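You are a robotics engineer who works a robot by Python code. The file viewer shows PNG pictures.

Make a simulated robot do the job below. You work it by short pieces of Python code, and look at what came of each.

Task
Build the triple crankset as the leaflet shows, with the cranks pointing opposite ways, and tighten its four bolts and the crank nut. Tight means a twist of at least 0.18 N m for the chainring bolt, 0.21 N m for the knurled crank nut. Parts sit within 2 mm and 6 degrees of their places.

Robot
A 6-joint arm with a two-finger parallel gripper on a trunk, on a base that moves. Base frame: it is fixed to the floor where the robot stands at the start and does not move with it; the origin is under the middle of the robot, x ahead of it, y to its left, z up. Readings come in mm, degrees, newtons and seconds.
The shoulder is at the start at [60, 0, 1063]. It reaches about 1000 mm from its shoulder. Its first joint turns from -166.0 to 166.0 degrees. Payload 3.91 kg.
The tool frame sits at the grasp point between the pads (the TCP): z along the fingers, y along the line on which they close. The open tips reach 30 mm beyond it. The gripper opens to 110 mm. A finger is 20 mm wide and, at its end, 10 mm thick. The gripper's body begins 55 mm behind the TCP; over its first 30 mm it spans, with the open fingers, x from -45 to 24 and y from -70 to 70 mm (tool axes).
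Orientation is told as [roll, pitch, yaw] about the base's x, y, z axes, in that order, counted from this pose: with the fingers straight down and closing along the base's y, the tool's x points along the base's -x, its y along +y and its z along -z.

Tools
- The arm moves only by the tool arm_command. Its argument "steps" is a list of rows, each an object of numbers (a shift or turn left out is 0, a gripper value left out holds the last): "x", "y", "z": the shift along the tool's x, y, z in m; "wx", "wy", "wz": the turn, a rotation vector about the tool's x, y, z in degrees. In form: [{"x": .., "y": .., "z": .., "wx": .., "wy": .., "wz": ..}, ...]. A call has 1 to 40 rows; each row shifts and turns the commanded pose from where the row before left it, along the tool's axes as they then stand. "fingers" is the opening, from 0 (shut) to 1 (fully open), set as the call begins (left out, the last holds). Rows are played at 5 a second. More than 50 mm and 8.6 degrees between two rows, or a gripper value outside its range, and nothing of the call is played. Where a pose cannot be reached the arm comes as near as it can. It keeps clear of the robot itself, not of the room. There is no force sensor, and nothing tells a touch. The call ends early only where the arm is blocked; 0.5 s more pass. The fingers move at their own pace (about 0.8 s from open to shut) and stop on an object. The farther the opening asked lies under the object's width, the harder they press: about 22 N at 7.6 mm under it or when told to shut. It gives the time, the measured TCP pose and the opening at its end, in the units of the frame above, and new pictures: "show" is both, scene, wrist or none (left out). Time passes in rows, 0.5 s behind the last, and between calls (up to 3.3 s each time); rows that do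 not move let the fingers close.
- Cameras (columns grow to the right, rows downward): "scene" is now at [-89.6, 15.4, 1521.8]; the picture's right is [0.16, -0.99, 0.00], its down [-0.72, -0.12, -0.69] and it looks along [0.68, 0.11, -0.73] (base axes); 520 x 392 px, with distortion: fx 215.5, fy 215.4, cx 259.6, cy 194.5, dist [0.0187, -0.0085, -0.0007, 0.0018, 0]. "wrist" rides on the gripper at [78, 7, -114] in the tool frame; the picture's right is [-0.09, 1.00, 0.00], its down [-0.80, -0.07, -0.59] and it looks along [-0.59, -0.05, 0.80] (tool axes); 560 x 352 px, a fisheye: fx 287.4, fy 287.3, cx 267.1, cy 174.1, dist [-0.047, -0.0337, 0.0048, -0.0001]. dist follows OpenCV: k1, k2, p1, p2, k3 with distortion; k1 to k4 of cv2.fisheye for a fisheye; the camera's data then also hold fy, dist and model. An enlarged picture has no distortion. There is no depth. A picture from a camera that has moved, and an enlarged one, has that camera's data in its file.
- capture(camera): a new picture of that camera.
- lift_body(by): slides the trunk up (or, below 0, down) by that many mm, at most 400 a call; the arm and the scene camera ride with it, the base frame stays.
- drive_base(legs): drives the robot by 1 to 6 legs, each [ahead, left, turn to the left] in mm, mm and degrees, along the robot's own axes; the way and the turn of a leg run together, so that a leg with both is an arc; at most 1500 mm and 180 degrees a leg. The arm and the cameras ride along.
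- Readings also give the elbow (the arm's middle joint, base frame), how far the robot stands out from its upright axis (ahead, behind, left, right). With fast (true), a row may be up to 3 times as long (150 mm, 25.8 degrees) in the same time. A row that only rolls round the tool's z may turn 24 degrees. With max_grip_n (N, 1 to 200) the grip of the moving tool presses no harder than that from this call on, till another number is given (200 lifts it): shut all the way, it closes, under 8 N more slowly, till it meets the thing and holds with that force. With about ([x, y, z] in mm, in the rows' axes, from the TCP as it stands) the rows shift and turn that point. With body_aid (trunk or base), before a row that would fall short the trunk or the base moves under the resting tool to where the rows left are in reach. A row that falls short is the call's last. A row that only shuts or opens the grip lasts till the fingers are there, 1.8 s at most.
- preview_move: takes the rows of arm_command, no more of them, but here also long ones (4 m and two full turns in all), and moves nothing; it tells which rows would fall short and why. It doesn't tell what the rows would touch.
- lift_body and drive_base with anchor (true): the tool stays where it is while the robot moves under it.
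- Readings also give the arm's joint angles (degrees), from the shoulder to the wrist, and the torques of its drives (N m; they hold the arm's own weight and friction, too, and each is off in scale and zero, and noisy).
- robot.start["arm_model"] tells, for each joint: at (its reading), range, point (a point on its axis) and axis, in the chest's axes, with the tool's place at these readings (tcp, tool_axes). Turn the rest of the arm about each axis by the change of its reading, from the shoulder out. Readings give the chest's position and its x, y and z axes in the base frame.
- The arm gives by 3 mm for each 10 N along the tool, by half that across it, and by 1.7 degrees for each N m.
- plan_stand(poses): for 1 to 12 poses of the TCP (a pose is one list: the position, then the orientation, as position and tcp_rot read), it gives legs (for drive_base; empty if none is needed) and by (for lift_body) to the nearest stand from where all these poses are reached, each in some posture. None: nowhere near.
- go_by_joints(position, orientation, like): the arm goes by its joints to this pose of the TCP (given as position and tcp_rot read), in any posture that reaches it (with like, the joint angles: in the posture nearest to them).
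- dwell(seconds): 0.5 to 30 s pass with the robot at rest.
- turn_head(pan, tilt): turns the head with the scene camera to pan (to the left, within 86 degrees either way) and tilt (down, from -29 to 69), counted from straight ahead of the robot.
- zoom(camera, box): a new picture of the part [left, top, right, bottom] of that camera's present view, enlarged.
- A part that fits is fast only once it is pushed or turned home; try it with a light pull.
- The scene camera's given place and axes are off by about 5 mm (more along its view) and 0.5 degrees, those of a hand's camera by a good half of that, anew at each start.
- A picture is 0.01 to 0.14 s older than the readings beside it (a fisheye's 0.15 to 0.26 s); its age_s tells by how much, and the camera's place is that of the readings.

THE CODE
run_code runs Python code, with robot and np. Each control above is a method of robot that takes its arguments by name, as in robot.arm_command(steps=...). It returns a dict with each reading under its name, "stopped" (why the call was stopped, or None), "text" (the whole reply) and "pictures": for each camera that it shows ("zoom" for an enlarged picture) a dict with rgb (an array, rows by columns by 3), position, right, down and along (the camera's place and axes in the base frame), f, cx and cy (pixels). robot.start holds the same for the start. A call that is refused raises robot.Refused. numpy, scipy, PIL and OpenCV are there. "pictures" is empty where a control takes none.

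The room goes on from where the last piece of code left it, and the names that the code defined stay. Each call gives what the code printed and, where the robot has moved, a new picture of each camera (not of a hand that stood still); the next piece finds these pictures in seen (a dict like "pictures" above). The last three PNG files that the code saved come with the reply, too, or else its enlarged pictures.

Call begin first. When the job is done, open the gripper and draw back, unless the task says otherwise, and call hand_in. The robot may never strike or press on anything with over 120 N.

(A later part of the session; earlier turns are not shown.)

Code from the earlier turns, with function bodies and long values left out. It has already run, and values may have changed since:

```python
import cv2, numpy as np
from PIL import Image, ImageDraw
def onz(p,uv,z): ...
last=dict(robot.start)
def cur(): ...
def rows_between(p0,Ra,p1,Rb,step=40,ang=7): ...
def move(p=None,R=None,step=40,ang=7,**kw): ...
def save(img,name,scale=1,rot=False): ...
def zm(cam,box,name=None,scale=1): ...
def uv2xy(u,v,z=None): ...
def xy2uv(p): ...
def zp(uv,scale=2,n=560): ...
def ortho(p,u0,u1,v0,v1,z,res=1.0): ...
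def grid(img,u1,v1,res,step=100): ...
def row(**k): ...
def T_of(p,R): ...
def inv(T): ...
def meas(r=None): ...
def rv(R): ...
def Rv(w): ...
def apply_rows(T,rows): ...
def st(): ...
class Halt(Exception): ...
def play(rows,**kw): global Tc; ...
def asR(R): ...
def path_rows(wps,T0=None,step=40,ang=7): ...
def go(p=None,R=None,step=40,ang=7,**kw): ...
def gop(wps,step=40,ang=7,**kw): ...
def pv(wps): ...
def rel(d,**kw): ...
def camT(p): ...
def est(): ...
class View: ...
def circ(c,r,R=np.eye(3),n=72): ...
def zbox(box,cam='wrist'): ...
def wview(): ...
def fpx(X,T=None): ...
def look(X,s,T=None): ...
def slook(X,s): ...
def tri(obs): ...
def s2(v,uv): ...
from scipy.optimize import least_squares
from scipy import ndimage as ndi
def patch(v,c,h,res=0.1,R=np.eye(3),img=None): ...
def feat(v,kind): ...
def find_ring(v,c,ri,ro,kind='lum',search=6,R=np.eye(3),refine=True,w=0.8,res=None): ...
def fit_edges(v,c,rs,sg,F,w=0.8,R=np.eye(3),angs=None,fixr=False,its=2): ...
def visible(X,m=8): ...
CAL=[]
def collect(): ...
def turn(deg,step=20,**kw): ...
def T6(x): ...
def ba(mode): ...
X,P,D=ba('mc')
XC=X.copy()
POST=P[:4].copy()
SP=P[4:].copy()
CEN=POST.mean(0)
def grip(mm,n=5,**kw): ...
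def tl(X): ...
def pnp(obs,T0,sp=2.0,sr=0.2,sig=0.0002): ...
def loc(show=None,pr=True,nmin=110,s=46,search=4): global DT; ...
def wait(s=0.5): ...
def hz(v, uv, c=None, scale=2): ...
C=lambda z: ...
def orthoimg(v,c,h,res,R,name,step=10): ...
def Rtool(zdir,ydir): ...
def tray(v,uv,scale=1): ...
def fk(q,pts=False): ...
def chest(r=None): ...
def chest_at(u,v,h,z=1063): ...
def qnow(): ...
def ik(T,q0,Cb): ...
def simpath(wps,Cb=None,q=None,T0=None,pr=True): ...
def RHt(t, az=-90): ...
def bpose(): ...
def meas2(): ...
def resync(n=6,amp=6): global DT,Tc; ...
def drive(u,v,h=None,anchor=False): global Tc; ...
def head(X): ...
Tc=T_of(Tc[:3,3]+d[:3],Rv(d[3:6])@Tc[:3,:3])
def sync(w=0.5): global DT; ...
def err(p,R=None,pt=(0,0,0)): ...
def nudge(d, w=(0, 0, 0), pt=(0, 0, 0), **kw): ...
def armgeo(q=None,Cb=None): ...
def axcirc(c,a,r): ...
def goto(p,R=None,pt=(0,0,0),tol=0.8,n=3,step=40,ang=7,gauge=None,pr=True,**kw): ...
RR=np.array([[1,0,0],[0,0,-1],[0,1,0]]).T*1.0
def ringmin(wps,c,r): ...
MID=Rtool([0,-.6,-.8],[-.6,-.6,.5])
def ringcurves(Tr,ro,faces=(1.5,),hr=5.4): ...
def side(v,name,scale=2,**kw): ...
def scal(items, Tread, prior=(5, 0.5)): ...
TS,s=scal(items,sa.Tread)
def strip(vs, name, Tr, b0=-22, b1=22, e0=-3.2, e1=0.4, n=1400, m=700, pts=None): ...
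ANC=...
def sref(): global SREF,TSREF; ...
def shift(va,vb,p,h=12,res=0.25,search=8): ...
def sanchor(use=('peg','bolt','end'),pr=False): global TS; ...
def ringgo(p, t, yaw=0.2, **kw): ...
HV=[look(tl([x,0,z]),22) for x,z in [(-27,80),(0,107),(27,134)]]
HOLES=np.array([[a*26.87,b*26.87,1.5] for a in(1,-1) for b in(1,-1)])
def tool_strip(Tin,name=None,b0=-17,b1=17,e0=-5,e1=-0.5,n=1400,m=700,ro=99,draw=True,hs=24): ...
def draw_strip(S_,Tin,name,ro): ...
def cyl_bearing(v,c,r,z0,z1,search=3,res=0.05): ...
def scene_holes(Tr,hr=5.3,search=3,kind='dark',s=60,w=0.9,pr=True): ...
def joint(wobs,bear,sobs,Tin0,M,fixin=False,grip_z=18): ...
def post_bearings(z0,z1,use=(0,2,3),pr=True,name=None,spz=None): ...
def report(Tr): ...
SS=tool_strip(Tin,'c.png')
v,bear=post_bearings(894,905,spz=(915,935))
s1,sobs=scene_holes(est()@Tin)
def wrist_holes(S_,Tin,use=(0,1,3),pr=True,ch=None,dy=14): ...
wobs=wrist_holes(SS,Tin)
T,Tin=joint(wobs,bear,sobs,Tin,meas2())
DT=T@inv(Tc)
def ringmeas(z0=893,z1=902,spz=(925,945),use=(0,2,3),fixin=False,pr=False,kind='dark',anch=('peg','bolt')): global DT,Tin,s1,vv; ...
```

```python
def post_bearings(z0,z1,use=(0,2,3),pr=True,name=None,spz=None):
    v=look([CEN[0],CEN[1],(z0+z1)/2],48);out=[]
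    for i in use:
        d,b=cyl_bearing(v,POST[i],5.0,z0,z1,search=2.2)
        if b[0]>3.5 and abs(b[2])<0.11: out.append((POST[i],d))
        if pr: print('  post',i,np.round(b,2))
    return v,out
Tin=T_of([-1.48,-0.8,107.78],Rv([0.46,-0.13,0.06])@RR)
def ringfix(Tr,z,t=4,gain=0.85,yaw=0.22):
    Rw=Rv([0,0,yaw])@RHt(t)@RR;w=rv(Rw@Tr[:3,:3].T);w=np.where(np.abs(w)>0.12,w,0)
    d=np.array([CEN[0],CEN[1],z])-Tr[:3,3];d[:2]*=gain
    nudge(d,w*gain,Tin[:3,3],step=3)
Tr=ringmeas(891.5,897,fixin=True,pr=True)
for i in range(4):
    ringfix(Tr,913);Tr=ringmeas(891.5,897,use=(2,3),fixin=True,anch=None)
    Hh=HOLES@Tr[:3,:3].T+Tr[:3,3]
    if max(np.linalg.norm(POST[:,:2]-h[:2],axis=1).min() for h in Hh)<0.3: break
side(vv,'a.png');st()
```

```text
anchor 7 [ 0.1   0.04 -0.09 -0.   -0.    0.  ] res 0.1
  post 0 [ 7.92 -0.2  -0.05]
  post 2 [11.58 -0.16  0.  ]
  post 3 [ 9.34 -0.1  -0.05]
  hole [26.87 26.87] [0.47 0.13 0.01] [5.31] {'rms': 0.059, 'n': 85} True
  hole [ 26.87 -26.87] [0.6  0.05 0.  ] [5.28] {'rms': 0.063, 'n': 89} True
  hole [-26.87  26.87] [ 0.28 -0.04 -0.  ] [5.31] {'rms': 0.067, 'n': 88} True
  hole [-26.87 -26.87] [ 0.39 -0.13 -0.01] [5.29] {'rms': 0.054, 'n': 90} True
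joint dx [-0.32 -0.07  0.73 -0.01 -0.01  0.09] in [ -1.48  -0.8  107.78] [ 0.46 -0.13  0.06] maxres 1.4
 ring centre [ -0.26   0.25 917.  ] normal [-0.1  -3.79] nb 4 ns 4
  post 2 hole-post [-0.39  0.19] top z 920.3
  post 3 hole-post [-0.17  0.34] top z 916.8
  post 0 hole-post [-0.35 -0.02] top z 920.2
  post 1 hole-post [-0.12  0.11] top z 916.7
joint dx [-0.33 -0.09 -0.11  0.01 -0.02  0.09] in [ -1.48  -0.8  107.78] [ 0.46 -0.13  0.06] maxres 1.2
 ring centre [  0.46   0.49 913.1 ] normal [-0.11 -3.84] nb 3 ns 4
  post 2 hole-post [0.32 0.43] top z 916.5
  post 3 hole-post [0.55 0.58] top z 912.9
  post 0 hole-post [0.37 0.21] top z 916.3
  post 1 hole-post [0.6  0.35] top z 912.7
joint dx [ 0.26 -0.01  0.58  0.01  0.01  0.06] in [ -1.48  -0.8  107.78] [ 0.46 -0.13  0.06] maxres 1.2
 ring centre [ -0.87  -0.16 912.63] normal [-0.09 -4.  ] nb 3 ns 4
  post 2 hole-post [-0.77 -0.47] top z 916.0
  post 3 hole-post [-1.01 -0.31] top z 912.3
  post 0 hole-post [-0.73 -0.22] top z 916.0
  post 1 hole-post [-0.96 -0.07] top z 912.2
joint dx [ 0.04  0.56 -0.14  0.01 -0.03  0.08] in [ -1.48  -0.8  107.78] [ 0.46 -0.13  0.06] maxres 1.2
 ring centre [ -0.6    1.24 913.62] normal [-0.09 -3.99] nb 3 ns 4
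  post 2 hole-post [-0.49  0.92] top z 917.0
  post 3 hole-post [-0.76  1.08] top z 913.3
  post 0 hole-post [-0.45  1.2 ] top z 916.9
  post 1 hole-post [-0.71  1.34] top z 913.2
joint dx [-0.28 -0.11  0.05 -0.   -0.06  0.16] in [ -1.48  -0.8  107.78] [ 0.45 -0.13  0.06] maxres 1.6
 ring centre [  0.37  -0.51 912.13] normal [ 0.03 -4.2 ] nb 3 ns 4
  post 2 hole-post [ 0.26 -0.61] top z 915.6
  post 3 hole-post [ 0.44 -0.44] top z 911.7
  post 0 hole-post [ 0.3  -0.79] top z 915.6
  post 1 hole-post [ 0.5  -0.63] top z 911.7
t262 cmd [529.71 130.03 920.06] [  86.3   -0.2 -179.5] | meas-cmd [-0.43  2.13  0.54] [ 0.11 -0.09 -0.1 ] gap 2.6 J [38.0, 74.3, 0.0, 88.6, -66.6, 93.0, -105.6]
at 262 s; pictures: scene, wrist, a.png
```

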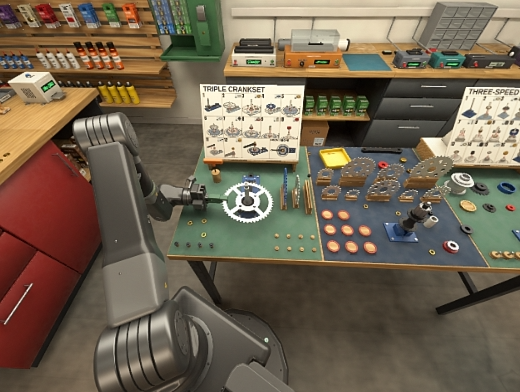

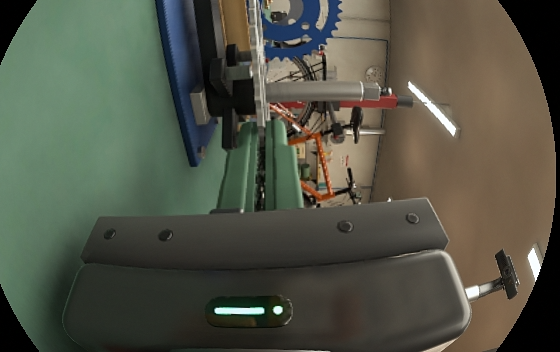

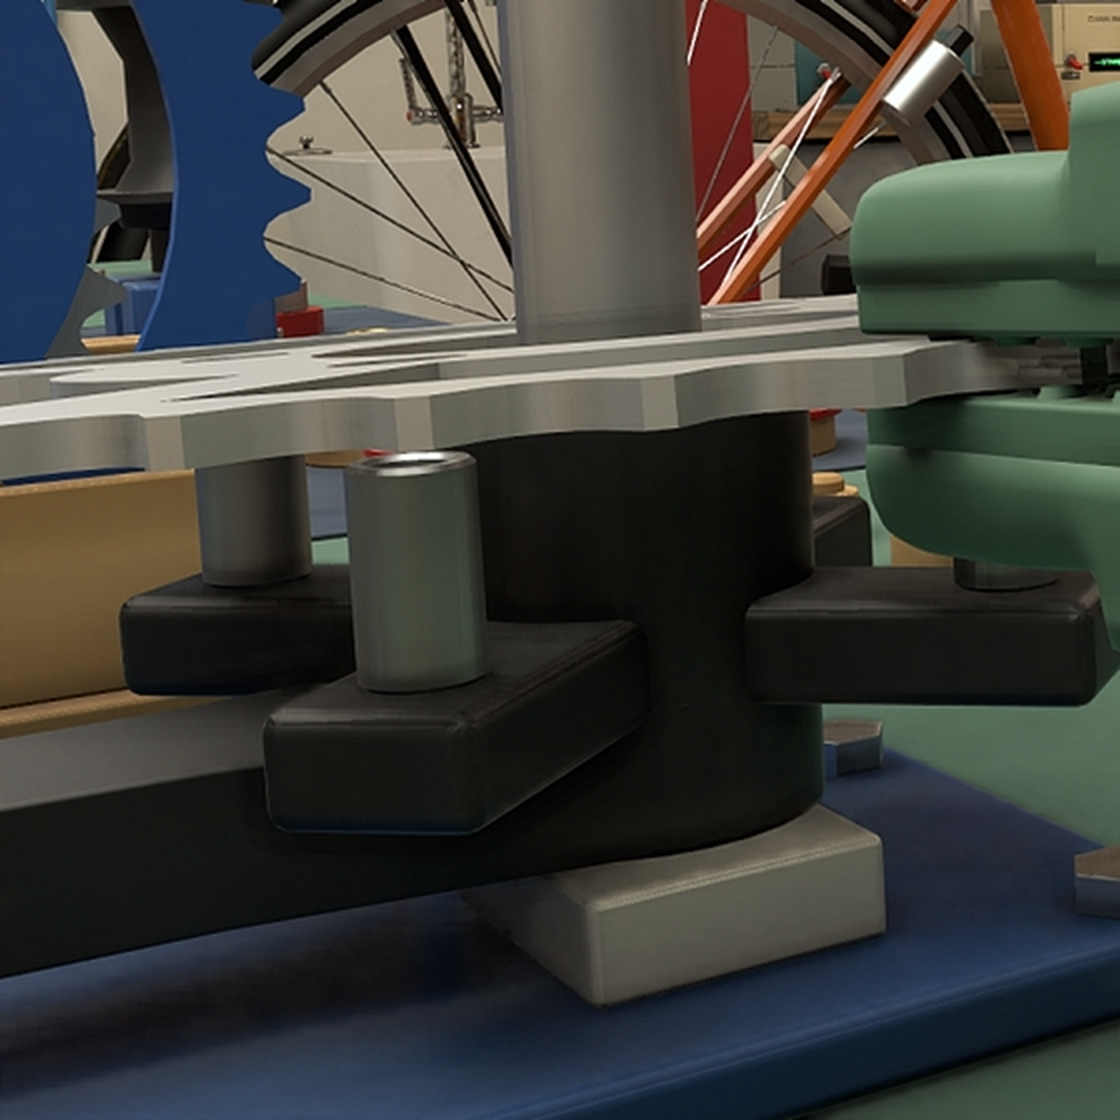

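```python
def inhand():
    global SS
    SS=tool_strip(Tin);return wrist_holes(SS,Tin,dy=40)
inhand()
for z in (910.5,908.5):
    ringfix(Tr,z,gain=0.5);Tr=ringmeas(891.5,897,use=(2,3),fixin=True,anch=None);inhand()
side(vv,'a.png');s1.show('b.png');st()
```

```text
whole 0 529 268 off -0.3 0.5 score 66.6
  whole 1 394 213 off -0.5 1.0 score 45.9
  whole 3 856 194 off 5.2 -2.1 score 30.0
joint dx [-0.48 -0.93  0.54 -0.03  0.    0.21] in [ -1.48  -0.8  107.78] [ 0.45 -0.13  0.06] maxres 2.1
 ring centre [  0.7   -0.18 911.2 ] normal [ 0.07 -4.22] nb 3 ns 4
  post 2 hole-post [ 0.58 -0.27] top z 914.7
  post 3 hole-post [ 0.79 -0.1 ] top z 910.7
  post 0 hole-post [ 0.62 -0.48] top z 914.7
  post 1 hole-post [ 0.84 -0.32] top z 910.7
  whole 0 529 268 off -0.3 0.5 score 61.3
  whole 1 394 213 off -0.5 1.0 score 41.8
  whole 3 857 194 off 6.3 -2.1 score 30.5
joint dx [ 0.28  0.19 -0.48 -0.01 -0.03  0.13] in [ -1.48  -0.8  107.78] [ 0.45 -0.13  0.06] maxres 1.3
 ring centre [  0.55   0.03 909.76] normal [ 0.13 -3.85] nb 3 ns 4
  post 2 hole-post [ 0.48 -0.1 ] top z 913.0
  post 3 hole-post [0.57 0.05] top z 909.4
  post 0 hole-post [ 0.53 -0.19] top z 913.1
  post 1 hole-post [ 0.62 -0.05] top z 909.5
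  whole 0 529 264 off -0.3 -3.6 score 68.9
  whole 1 394 207 off -0.5 -5.0 score 47.3
  whole 3 856 189 off 5.3 -7.0 score 32.6
t264 cmd [529.57 130.4  915.33] [  86.52   -0.2  -179.72] | meas-cmd [-0.65  1.4   2.07] [-0.08  0.1   0.02] gap 2.6 J [38.0, 75.0, 0.0, 88.0, -66.5, 93.4, -105.6]
at 264 s; pictures: scene, wrist, a.png, b.png
```

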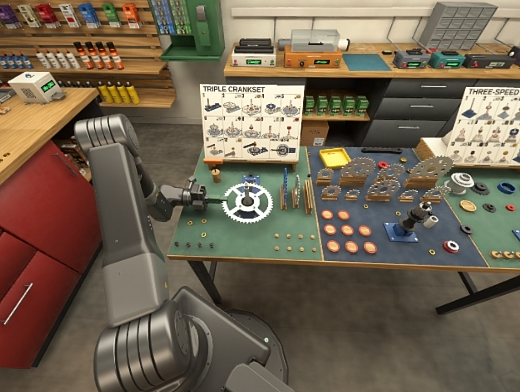

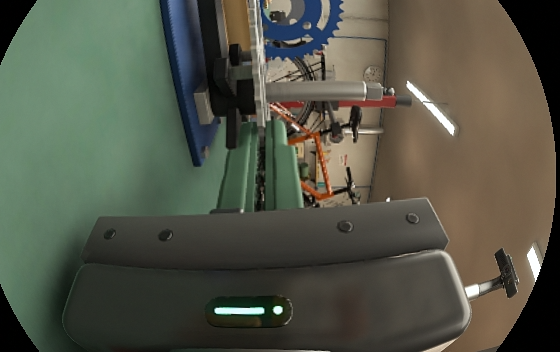

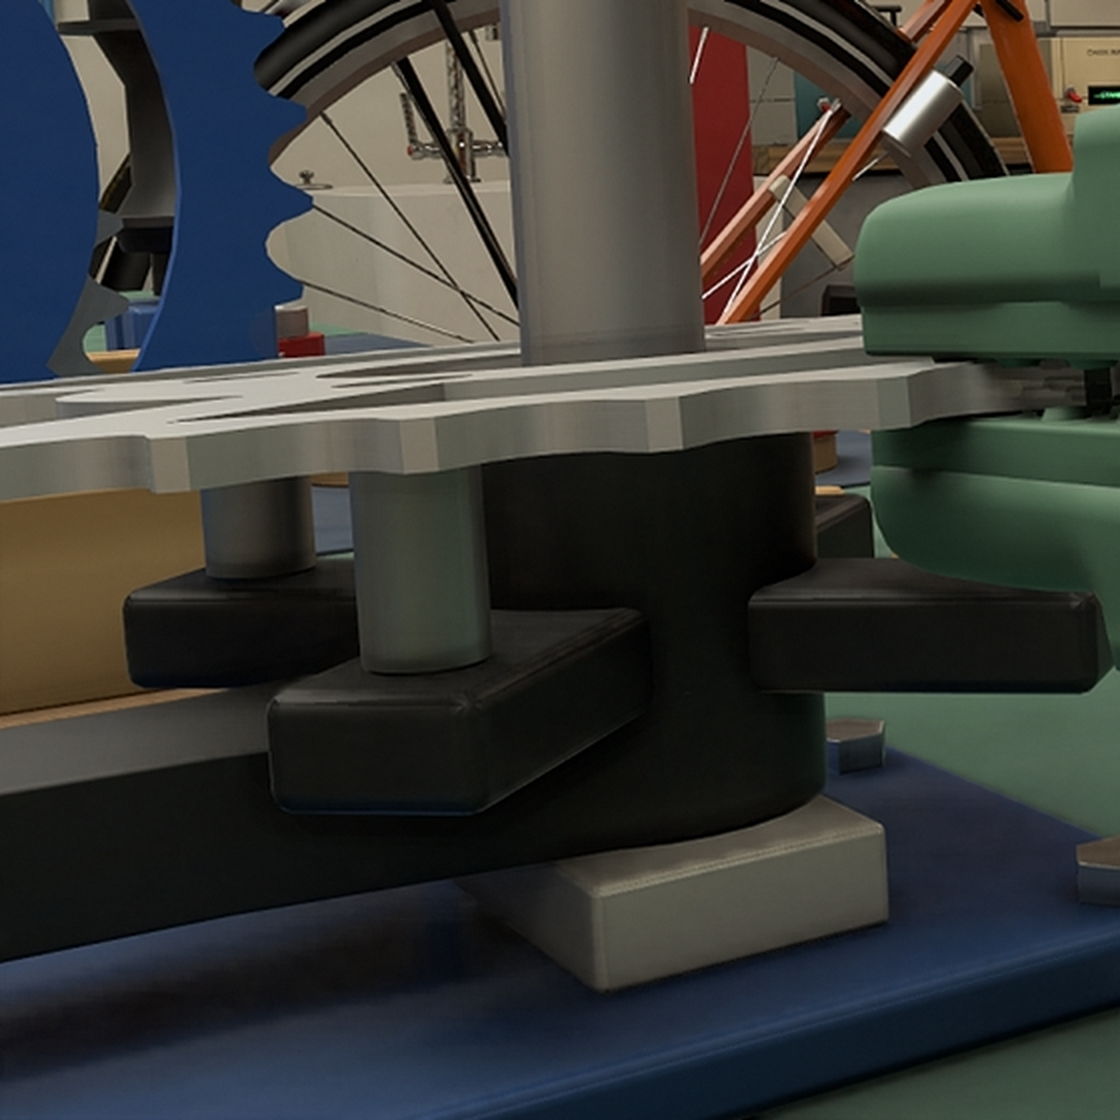

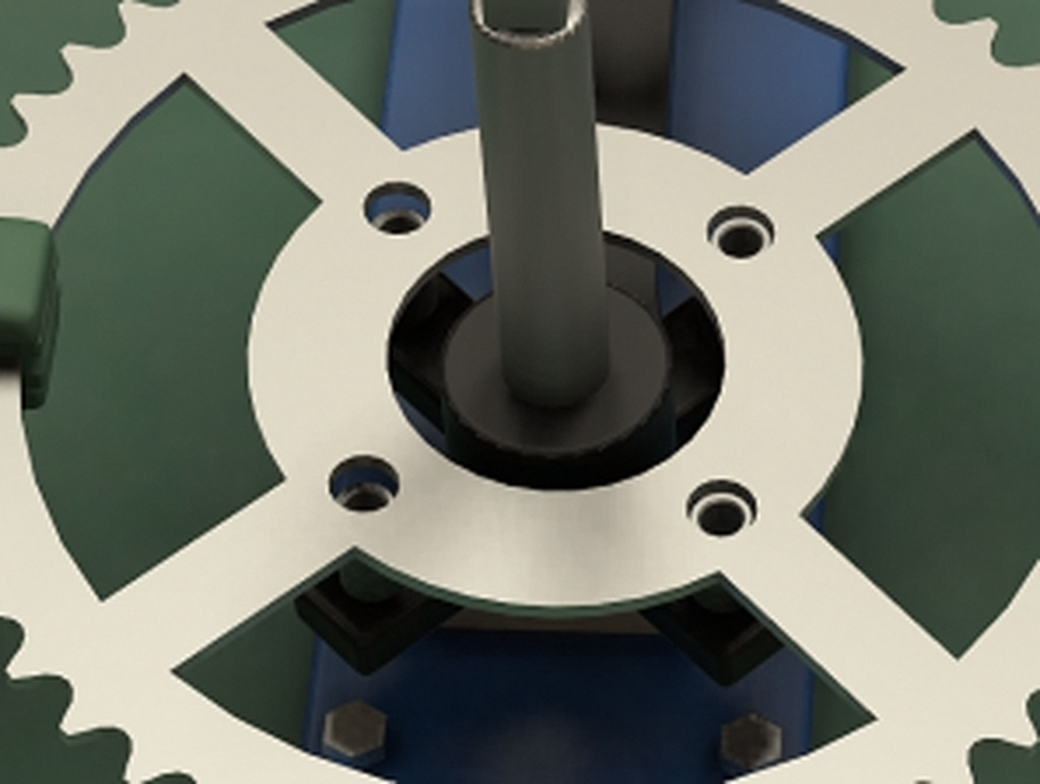

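```python
nudge([-0.6,0,0]);Tr=ringmeas(891.5,897,use=(2,3),fixin=True,anch=None);inhand();st()
s1.show('b.png')
```

```text
joint dx [-0.45  0.23  0.    0.01 -0.03  0.1 ] in [ -1.48  -0.8  107.77] [ 0.45 -0.13  0.06] maxres 1.2
 ring centre [  0.    -0.41 908.42] normal [ 0.14 -3.87] nb 3 ns 4
  post 2 hole-post [-0.09 -0.51] top z 911.7
  post 3 hole-post [ 0.06 -0.36] top z 908.0
  post 0 hole-post [-0.05 -0.67] top z 911.8
  post 1 hole-post [ 0.11 -0.52] top z 908.1
  whole 0 529 261 off -0.3 -6.6 score 67.3
  whole 1 394 202 off -0.5 -10.0 score 50.2
  whole 3 855 183 off 4.2 -13.1 score 36.7
t265 cmd [528.97 130.4  915.33] [  86.52   -0.2  -179.72] | meas-cmd [-0.63  1.79  0.67] [-0.08 -0.1   0.12] gap 2.6 J [38.0, 75.1, 0.0, 88.2, -66.6, 93.3, -105.4]
at 265 s; pictures: scene, wrist, b.png
```

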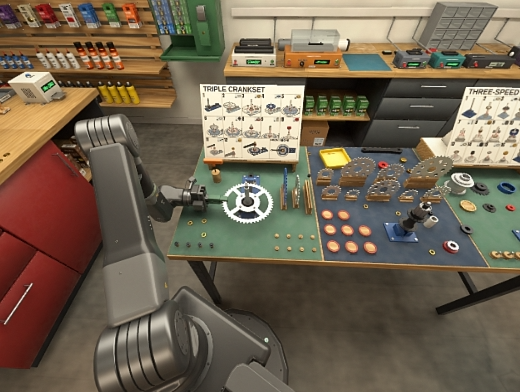

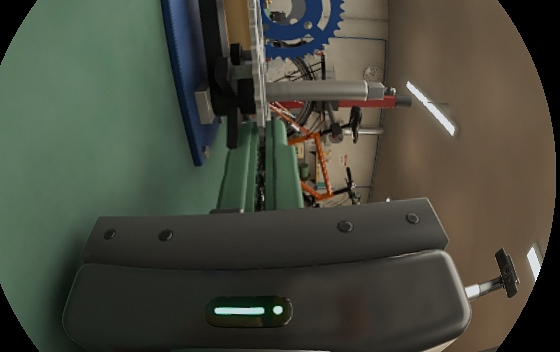

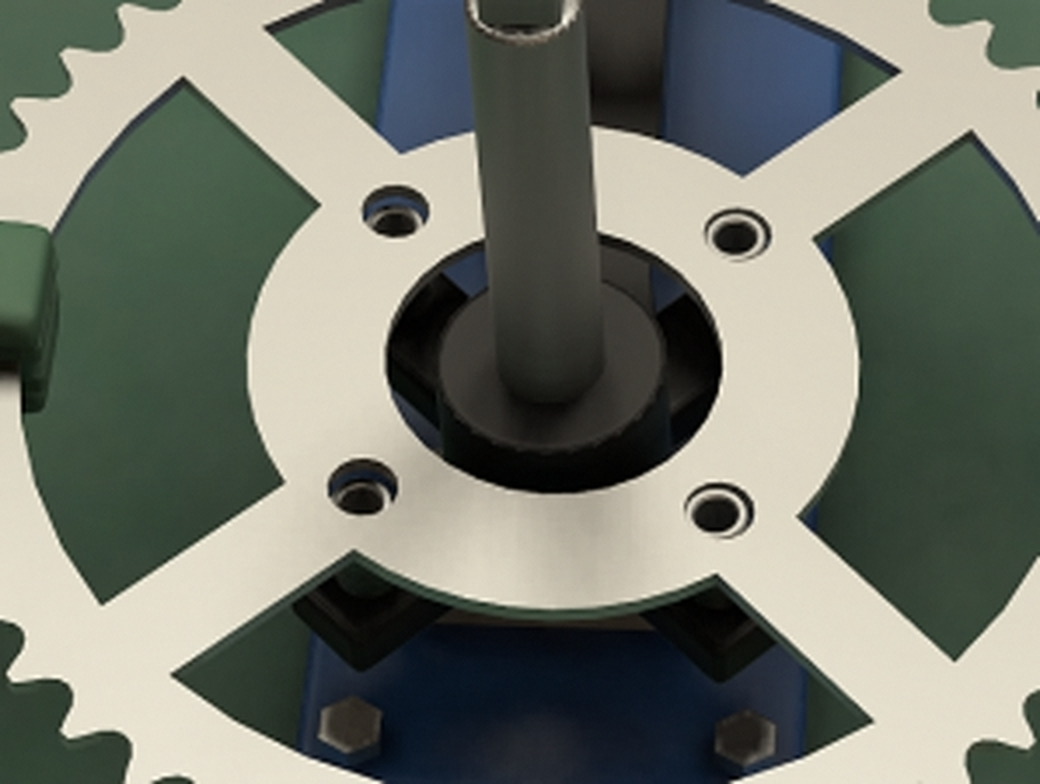

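```python
for k in range(2):
    nudge([0,0.25 if k==0 else 0,-2.2]);Tr=ringmeas(891.5,895,use=(2,3),fixin=True,anch=None);inhand();st()
s1.show('b.png');side(vv,'a.png')
```

```text
joint dx [-0.48  0.07  0.44 -0.05  0.04  0.13] in [ -1.48  -0.8  107.77] [ 0.45 -0.13  0.06] maxres 1.3
 ring centre [  0.43   0.15 906.7 ] normal [ 0.17 -3.91] nb 3 ns 4
  post 2 hole-post [0.32 0.07] top z 910.0
  post 3 hole-post [0.5  0.22] top z 906.3
  post 0 hole-post [ 0.37 -0.12] top z 910.1
  post 1 hole-post [0.55 0.03] top z 906.4
  whole 0 529 264 off -0.3 -3.7 score 64.2
  whole 1 397 205 off 2.6 -6.9 score 35.6
  whole 3 871 235 off 20.3 39.0 score 25.9
t266 cmd [528.97 130.65 913.13] [  86.52   -0.2  -179.72] | meas-cmd [0.64 1.29 0.17] [ 0.02 -0.1   0.12] gap 2.6 J [37.9, 75.3, 0.0, 88.0, -66.6, 93.2, -105.3]
joint dx [-0.24  0.88 -0.14 -0.03  0.03  0.11] in [ -1.48  -0.8  107.77] [ 0.44 -0.13  0.06] maxres 1.5
 ring centre [  0.51   0.35 904.49] normal [ 0.13 -3.83] nb 3 ns 4
  post 2 hole-post [0.42 0.25] top z 907.7
  post 3 hole-post [0.56 0.4 ] top z 904.1
  post 0 hole-post [0.46 0.1 ] top z 907.8
  post 1 hole-post [0.61 0.24] top z 904.2
  whole 0 554 240 off 24.7 -27.7 score 34.6
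  whole 1 397 205 off 2.6 -6.9 score 35.7
  whole 3 875 235 off 24.3 39.1 score 21.2
t268 cmd [528.97 130.65 910.93] [  86.52   -0.2  -179.72] | meas-cmd [-0.16  1.34  0.87] [-0.08 -0.1   0.12] gap 2.6 J [37.9, 75.6, 0.0, 87.8, -66.5, 93.2, -105.3]
at 268 s; pictures: scene, wrist, b.png, a.png
```

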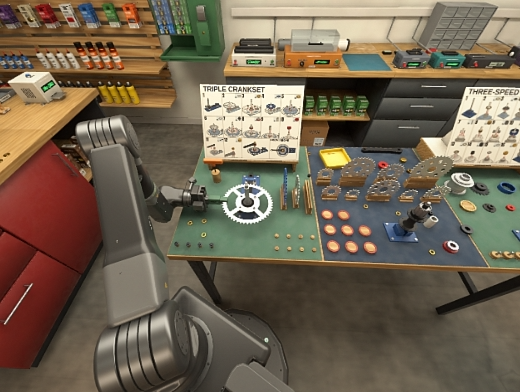

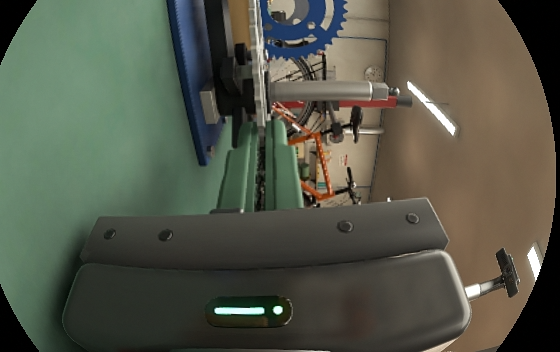

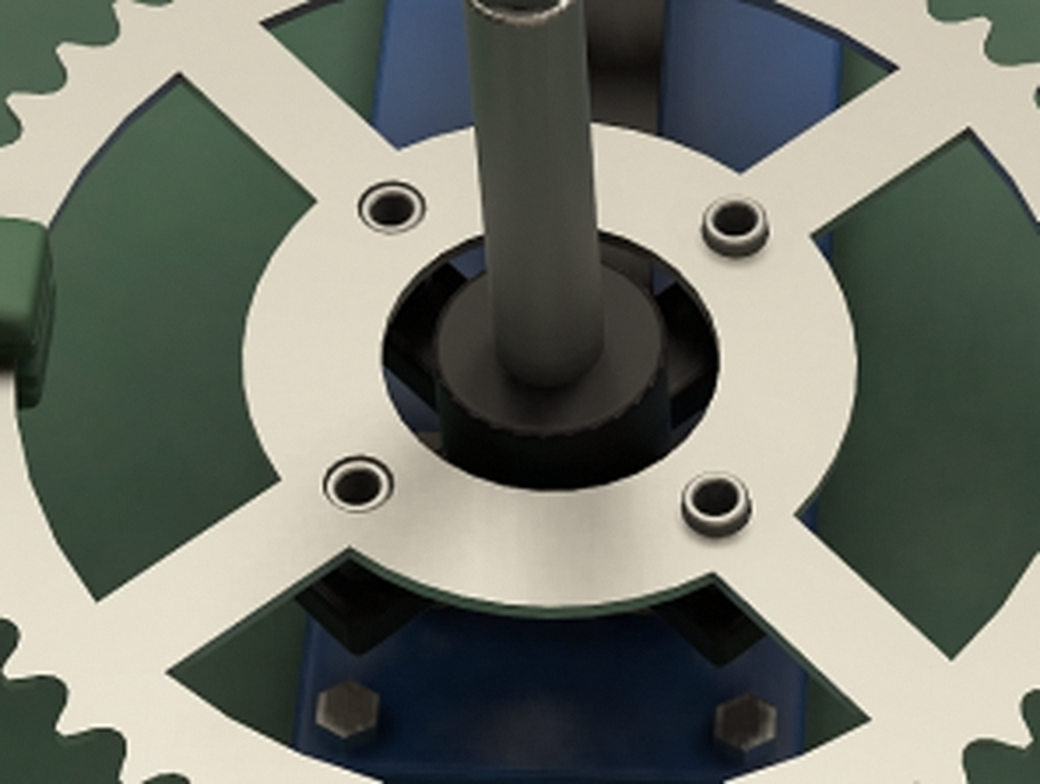

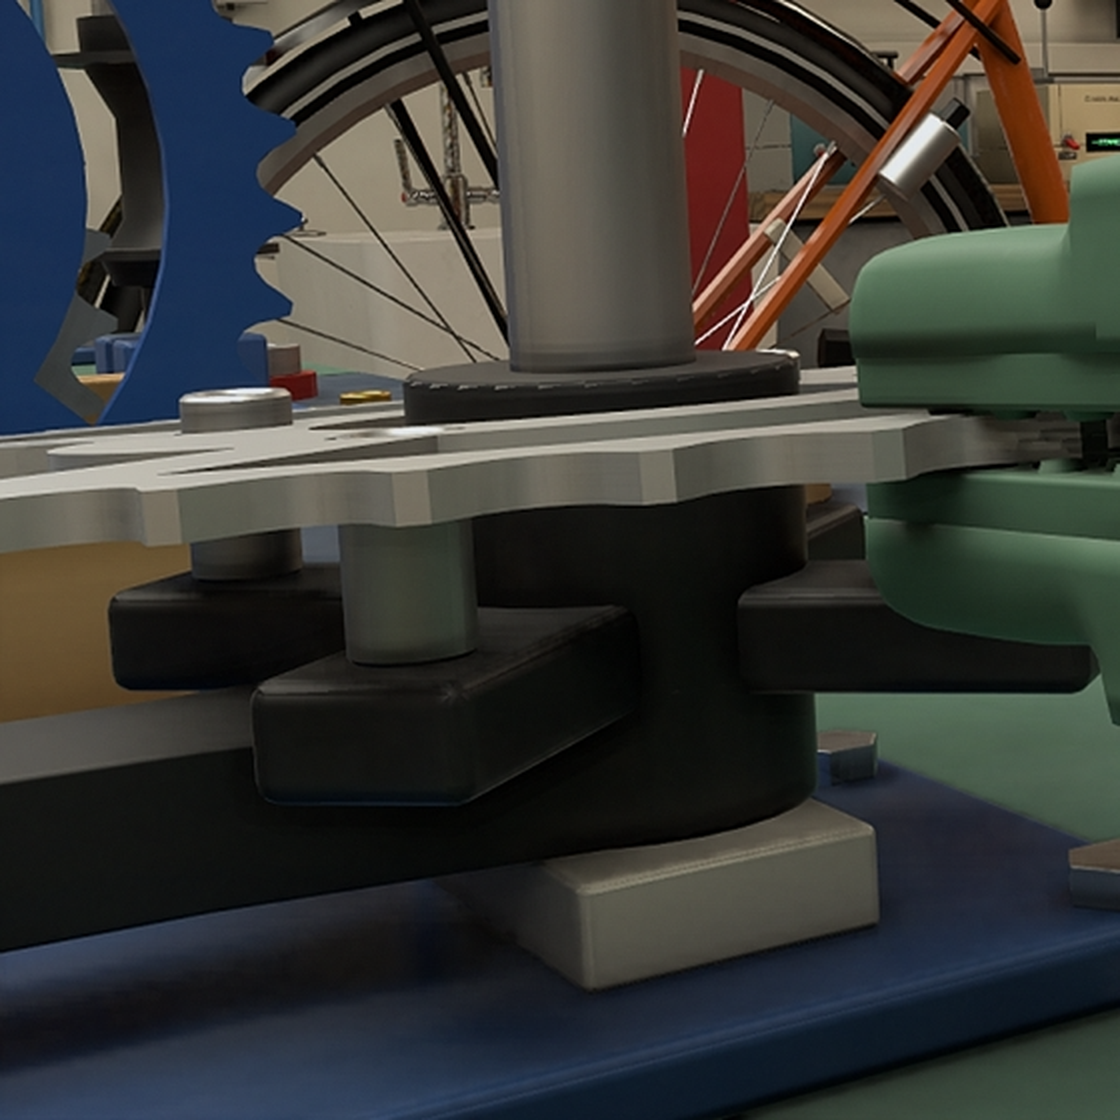

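```python
nudge([-0.2,0,-4.8],step=1.6);sync();st();print(tl([0,-54.5,-56]),armgeo()[4][0])
grip(8,6);wait()
v=look([CEN[0],CEN[1]+10,897],55);side(v,'a.png',1.5)
play([row(z=-0.004)]*8);sync();st()
v=look([CEN[0],CEN[1]+10,897],55);side(v,'b.png',1.5)
s1=slook([CEN[0],CEN[1],893],90);s1.T=TS;s1.show('c.png')
```

```text
t269 cmd [528.77 130.65 906.13] [  86.52   -0.2  -179.72] | meas-cmd [-0.23  2.73  1.97] [-0.08 -0.1   0.22] gap 2.6 J [38.0, 76.2, 0.0, 87.6, -66.6, 93.1, -104.9]
[527.83 192.3  855.8 ] [527.91 337.15 916.7 ]
t274 cmd [528.62 162.59 908.07] [  86.52   -0.2  -179.72] | meas-cmd [-1.47  1.72  0.53] [-0.18  0.2   0.32] gap 8.7 J [34.4, 76.5, 0.0, 85.3, -63.3, 94.9, -106.4]
at 274 s; pictures: scene, wrist, a.png, b.png, c.png
```

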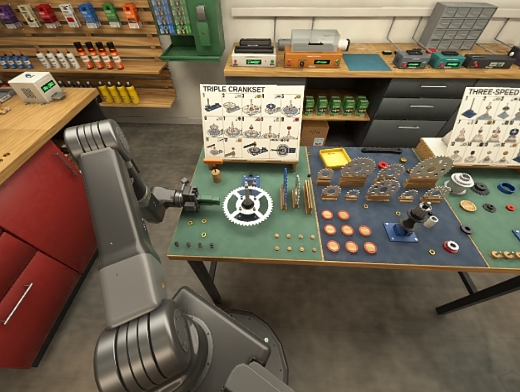

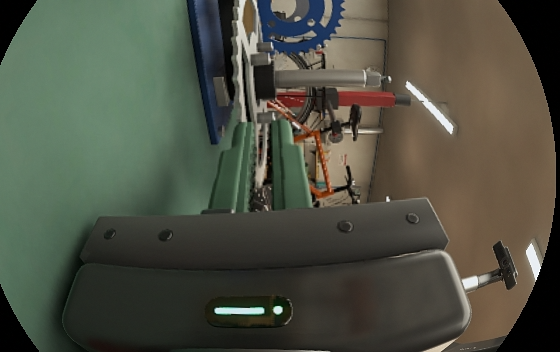

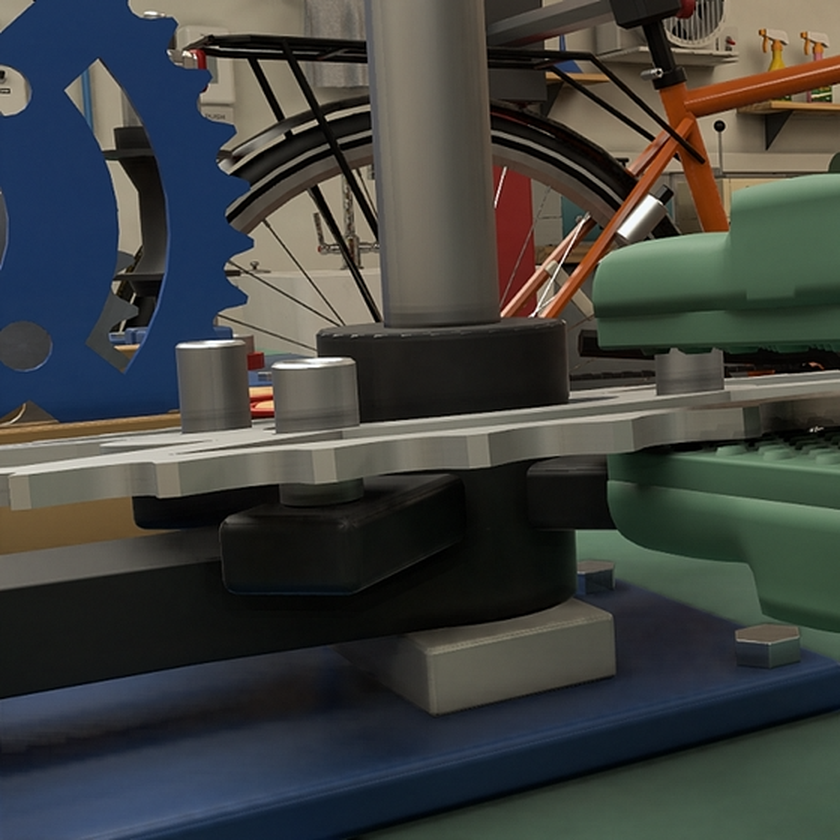

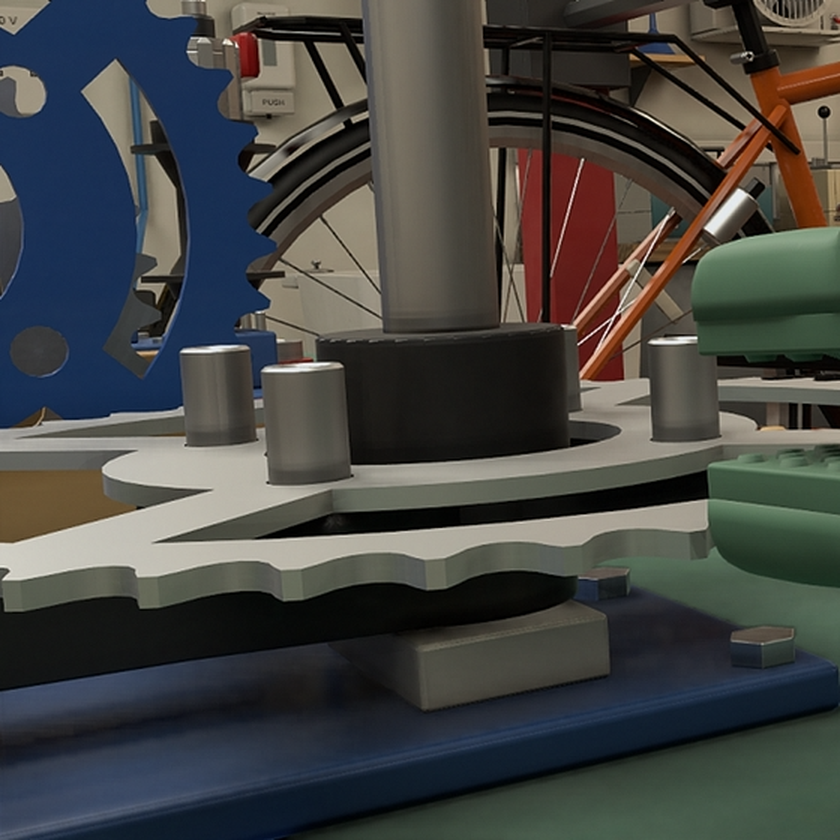

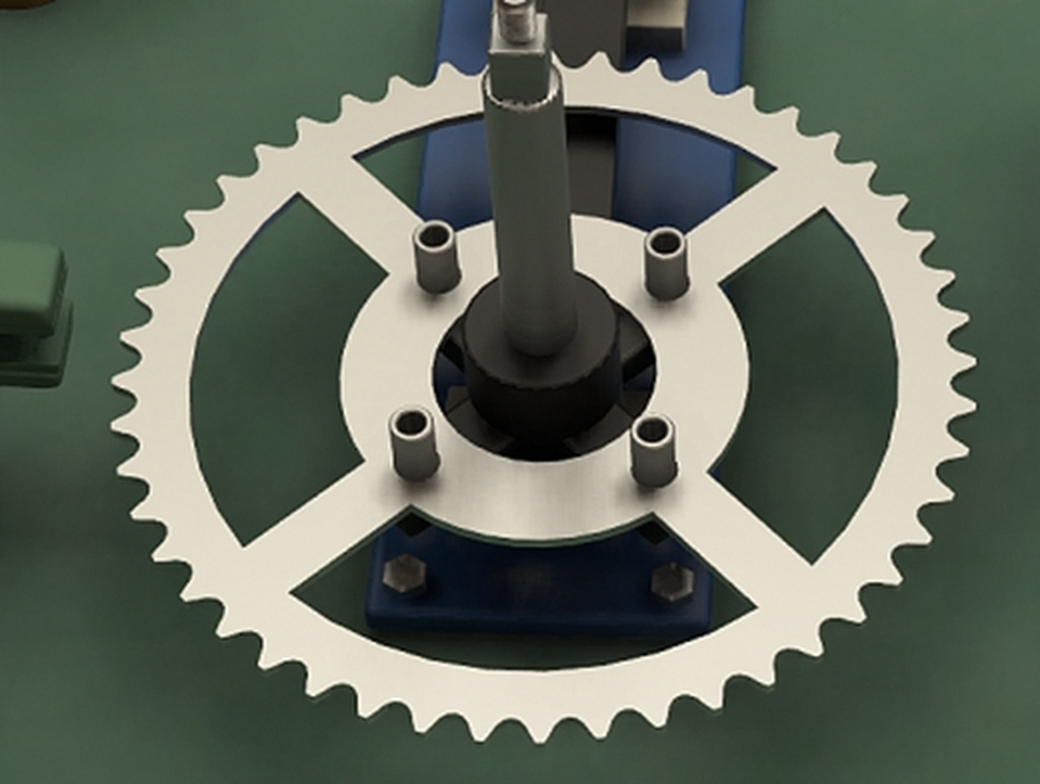

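```python
gop([([528,165,1100],RHt(4)),([500,140,1130],MID),([470,140,1130],[0,0,80]),([470,25,1070],[0,0,0])]);grip(26,3);sync();st()
v=loc(pr=True);Tr=T_of([CEN[0],CEN[1],891.5],Rv([0,0,0.22]))
v.show('a.png',curves=ringcurves(Tr,99,hr=5.3))
for p in POST: print(find_ring(v,p,3.55,4.55,'min',search=2),find_ring(v,p,0,3.56,'dark',search=2))
```

```text
t284 cmd [ 470.   25. 1070.] [-0.  0.  0.] | meas-cmd [-0.18  2.18 -0.7 ] [ 0.   0.1 -0.4] gap 25.8 J [69.5, 28.8, 0.0, 94.2, 0.1, 57.1, -7.6]
loc n 3 e0.3 tip [ 469.33   28.39 1039.5 ] tip-cmd [-0.67  3.39 -0.5 ] rot [ 0.14  0.11 -0.2 ]
(array([500.68,  52.22, 907.66]), {'score': 98.71142578125, 'rms': 0.016, 'n': 180, 'r': array([4.55, 3.63])}) (array([500.69,  52.22, 907.66]), {'score': 151.49053955078125, 'rms': 0.015, 'n': 88, 'r': array([3.63])})
(array([500.89,  -1.52, 907.67]), {'score': 100.19283294677734, 'rms': 0.015, 'n': 180, 'r': array([4.54, 3.63])}) (array([500.9 ,  -1.52, 907.67]), {'score': 154.81121826171875, 'rms': 0.014, 'n': 88, 'r': array([3.63])})
(array([555.04,  53.74, 907.71]), {'score': 0.23262937366962433, 'rms': 0.299, 'n': 74, 'r': array([4.59, 3.7 ])}) (array([557.31,  54.27, 907.71]), {'score': 1.0158292055130005, 'rms': 0.345, 'n': 31, 'r': array([3.38])})
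(array([554.7 ,  -1.32, 907.71]), {'score': 101.16383361816406, 'rms': 0.02, 'n': 166, 'r': array([4.55, 3.63])}) (array([554.71,  -1.32, 907.71]), {'score': 144.3851318359375, 'rms': 0.014, 'n': 83, 'r': array([3.63])})
at 284 s; pictures: scene, wrist, a.png
```

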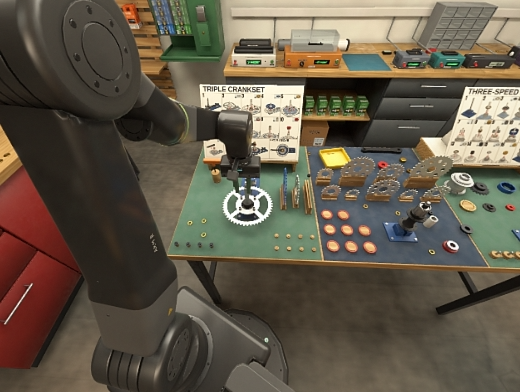

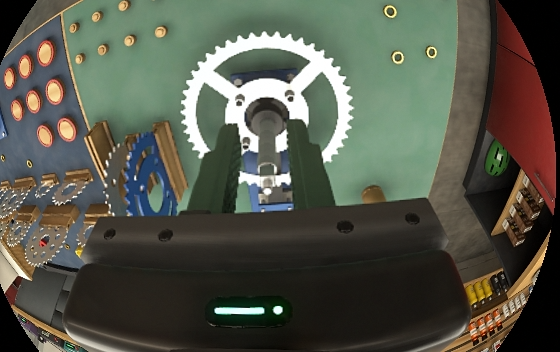

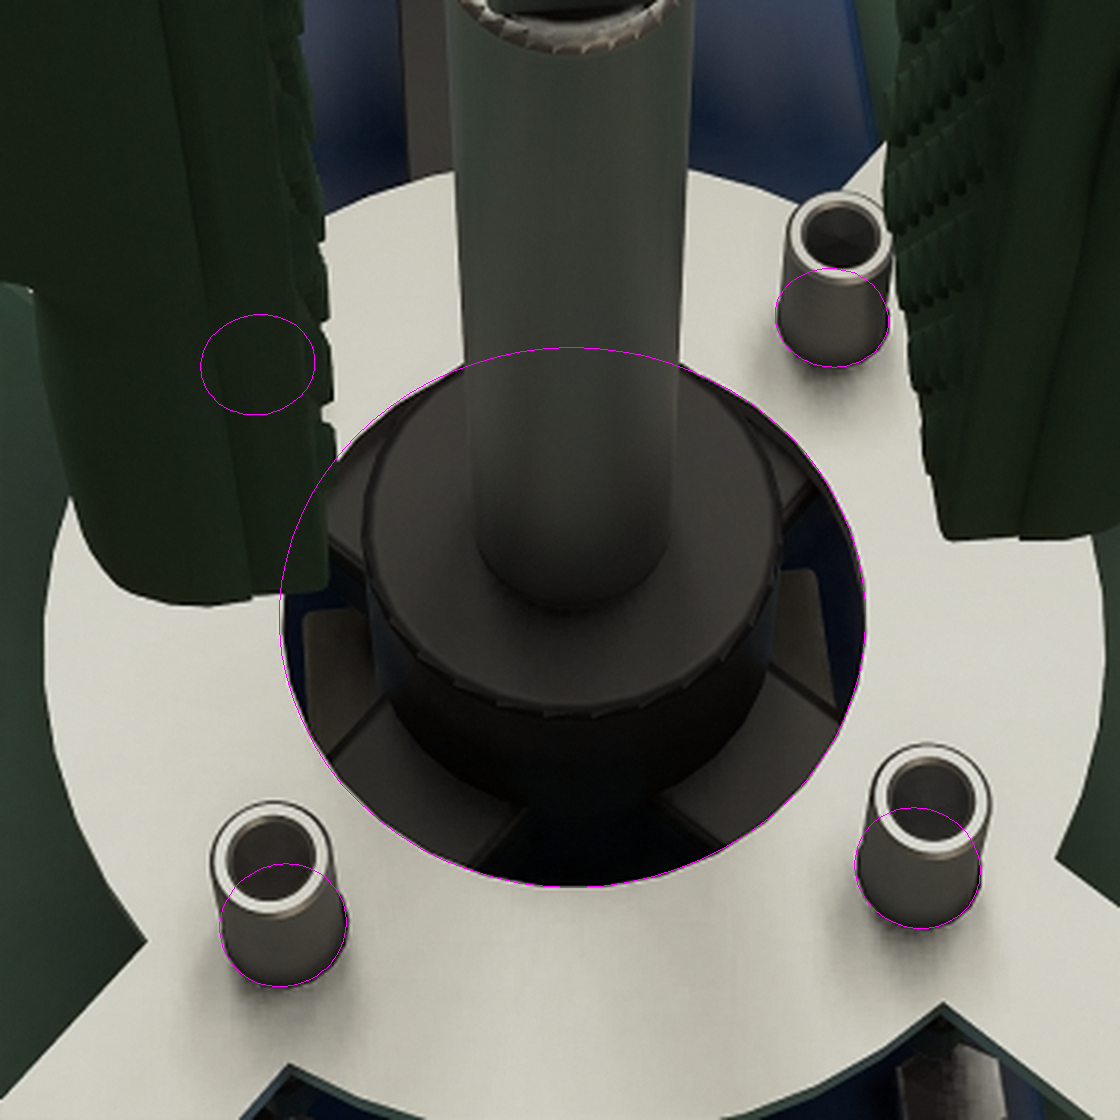

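```python
rr=[]
for c,d in zip(CAL,D):
    v0=c['v'];T=T_of(v0.Tc[:3,3]+d[:3],Rv(d[3:])@v0.Tc[:3,:3])@XC
    for v in c['vs']:
        v.T=T
        for k,p in zip(('s1','s2','s3'),SP):
            q=v.proj(p)
            if k in c['obs'] and (q>40).all() and (q<520).all():
                cc,inf=find_ring(v,p,5.88,8.04,'lum',search=1,w=0.4)
                if inf['n']>160: rr.append(inf['r'])
rr=np.array(rr);print(len(rr),rr.mean(0),rr.std(0),rr.mean(1).mean().round(3),rr.mean(1).std().round(3))
def spacer(p,R=np.eye(3),search=6,name=None,s=22,curves=None):
    v=look(p,s);c,inf=find_ring(v,p,5.88,8.04,'R',search=search,R=R,refine=False)
    c,rs,inf=fit_edges(v,c,[8.04,5.88],[-1,1],feat(v,'lum'),0.45,R,its=3)
    k=RSP/np.mean(rs);o=v.T[:3,3];c2=o+(c-o)*k
    if name: v.show(name,1.5,curves=[circ(c,rs[0],R),circ(c,rs[1],R)]+(curves or []))
    return c,c2,np.array(rs),inf,v
RSP=rr.mean()
SX=-3
p=SP[0].copy()
go([p[0],p[1],1070]);go([p[0]+SX,p[1],910]);sync();st()
print(spacer(p,name='a.png')[:4])
```

```text
35 [8.   5.87] [0.01 0.01] 6.939 0.007
t288 cmd [403.99 183.5  910.  ] [-0.  0.  0.] | meas-cmd [-0.06  3.62 -2.  ] [ 0.   0.1 -0.4] gap 25.8 J [46.0, 42.4, 0.0, 113.2, 0.3, 24.4, 15.7]
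(array([408.25, 183.13, 854.33]), array([408.18, 183.14, 854.46]), array([8.  , 5.89]), {'rms': 0.01, 'n': 180})
at 288 s; pictures: scene, wrist, a.png
```

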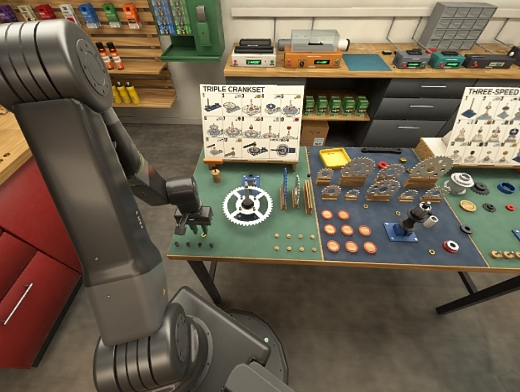

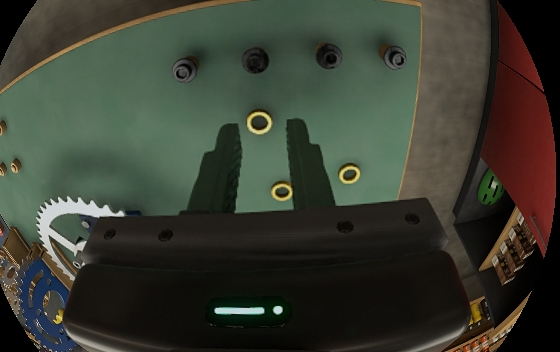

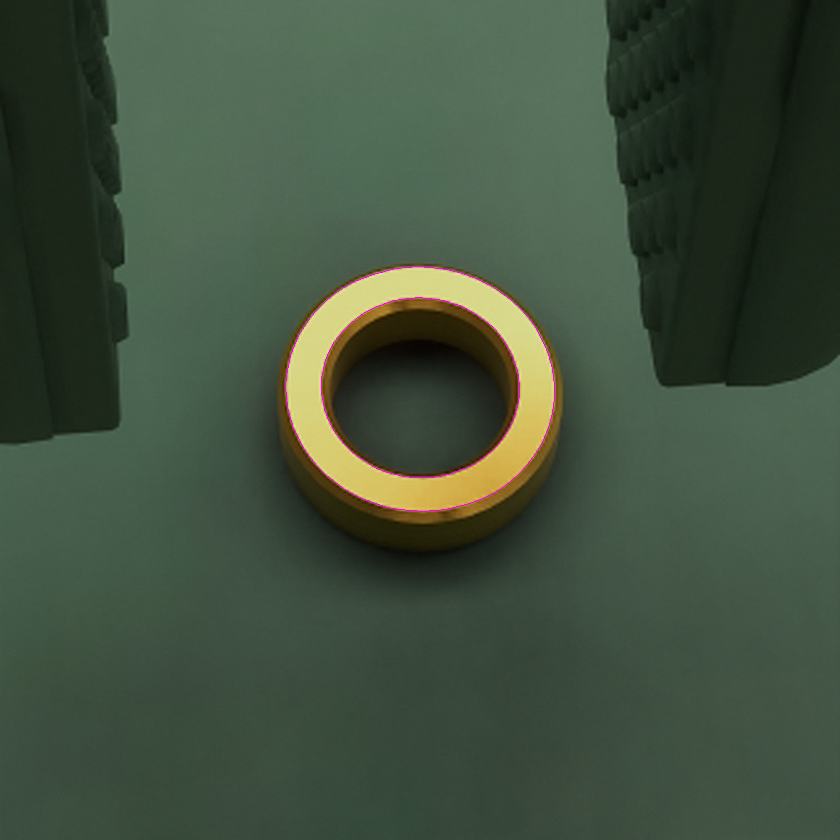

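```python
def to_tool(X): return (inv(est())@np.r_[X,1])[:3]
def sp_servo(p,tgt,tol=(0.8,0.6,0.45),n=6,gain=0.8,up=0,pr=True):
    for i in range(n+1):
        sync();c,c2,rs,inf,v=spacer(p,search=5)
        if inf['n']<110 or abs(c2[2]-p[2])>4: raise Halt('spacer not seen %s %s'%(inf,c2))
        p=np.r_[c2[:2],p[2]];d=c2+[0,0,up]-tl(tgt);dt=Tc[:3,:3].T@d
        if pr: print('  spacer',c2,'err',dt,inf['n'])
        if (np.abs(dt)<tol).all() or i==n: return p,dt
        nudge(d*(gain if np.linalg.norm(d)<2.5 else 1),step=6)
def pick_spacer(p,tgt=None):
    global SIN,SRN
    tgt=np.array([SX,0,26.0]) if tgt is None else np.array(tgt,float)
    p,_=sp_servo(np.array(p,float),tgt,tol=(1.2,1.2,1.2),up=6,n=3,pr=False)
    p,_=sp_servo(p,tgt)
    SRN=est()[:3,:3].T.copy()
    grip(0,6);wait();g=last['finger_gap']
    rel([0,0,6],step=3);rel([0,0,24],step=12);sync()
    return held_spacer(tgt,'h.png')
def held_spacer(guess,name=None):
    global SIN
    c,c2,rs,inf,v=spacer(tl(guess),est()[:3,:3]@SRN,search=2.5,name=name,s=16);SIN=to_tool(c2)
    print('held',SIN,rs,inf,'gap',last['finger_gap']);return SIN
pick_spacer(SP[0]);st()
```

```text
spacer [406.73 182.44 854.67] err [0.33 0.65 6.02] 180
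  spacer [406.84 183.23 855.35] err [-0.99  0.15 -0.67] 180
  spacer [406.95 183.1  854.88] err [-0.18  0.19 -0.28] 180
held [-3.47 -0.1  26.41] [7.97 5.87] {'rms': 0.019, 'n': 167} gap 15.6
t298 cmd [403.37 181.33 910.09] [-0.  0.  0.] | meas-cmd [ 0.9   1.46 -0.39] [ 0.1  0.3 -0.4] gap 15.6 J [46.6, 42.2, 0.0, 113.2, 0.4, 24.7, 15.1]
at 298 s; pictures: scene, wrist, h.png
```

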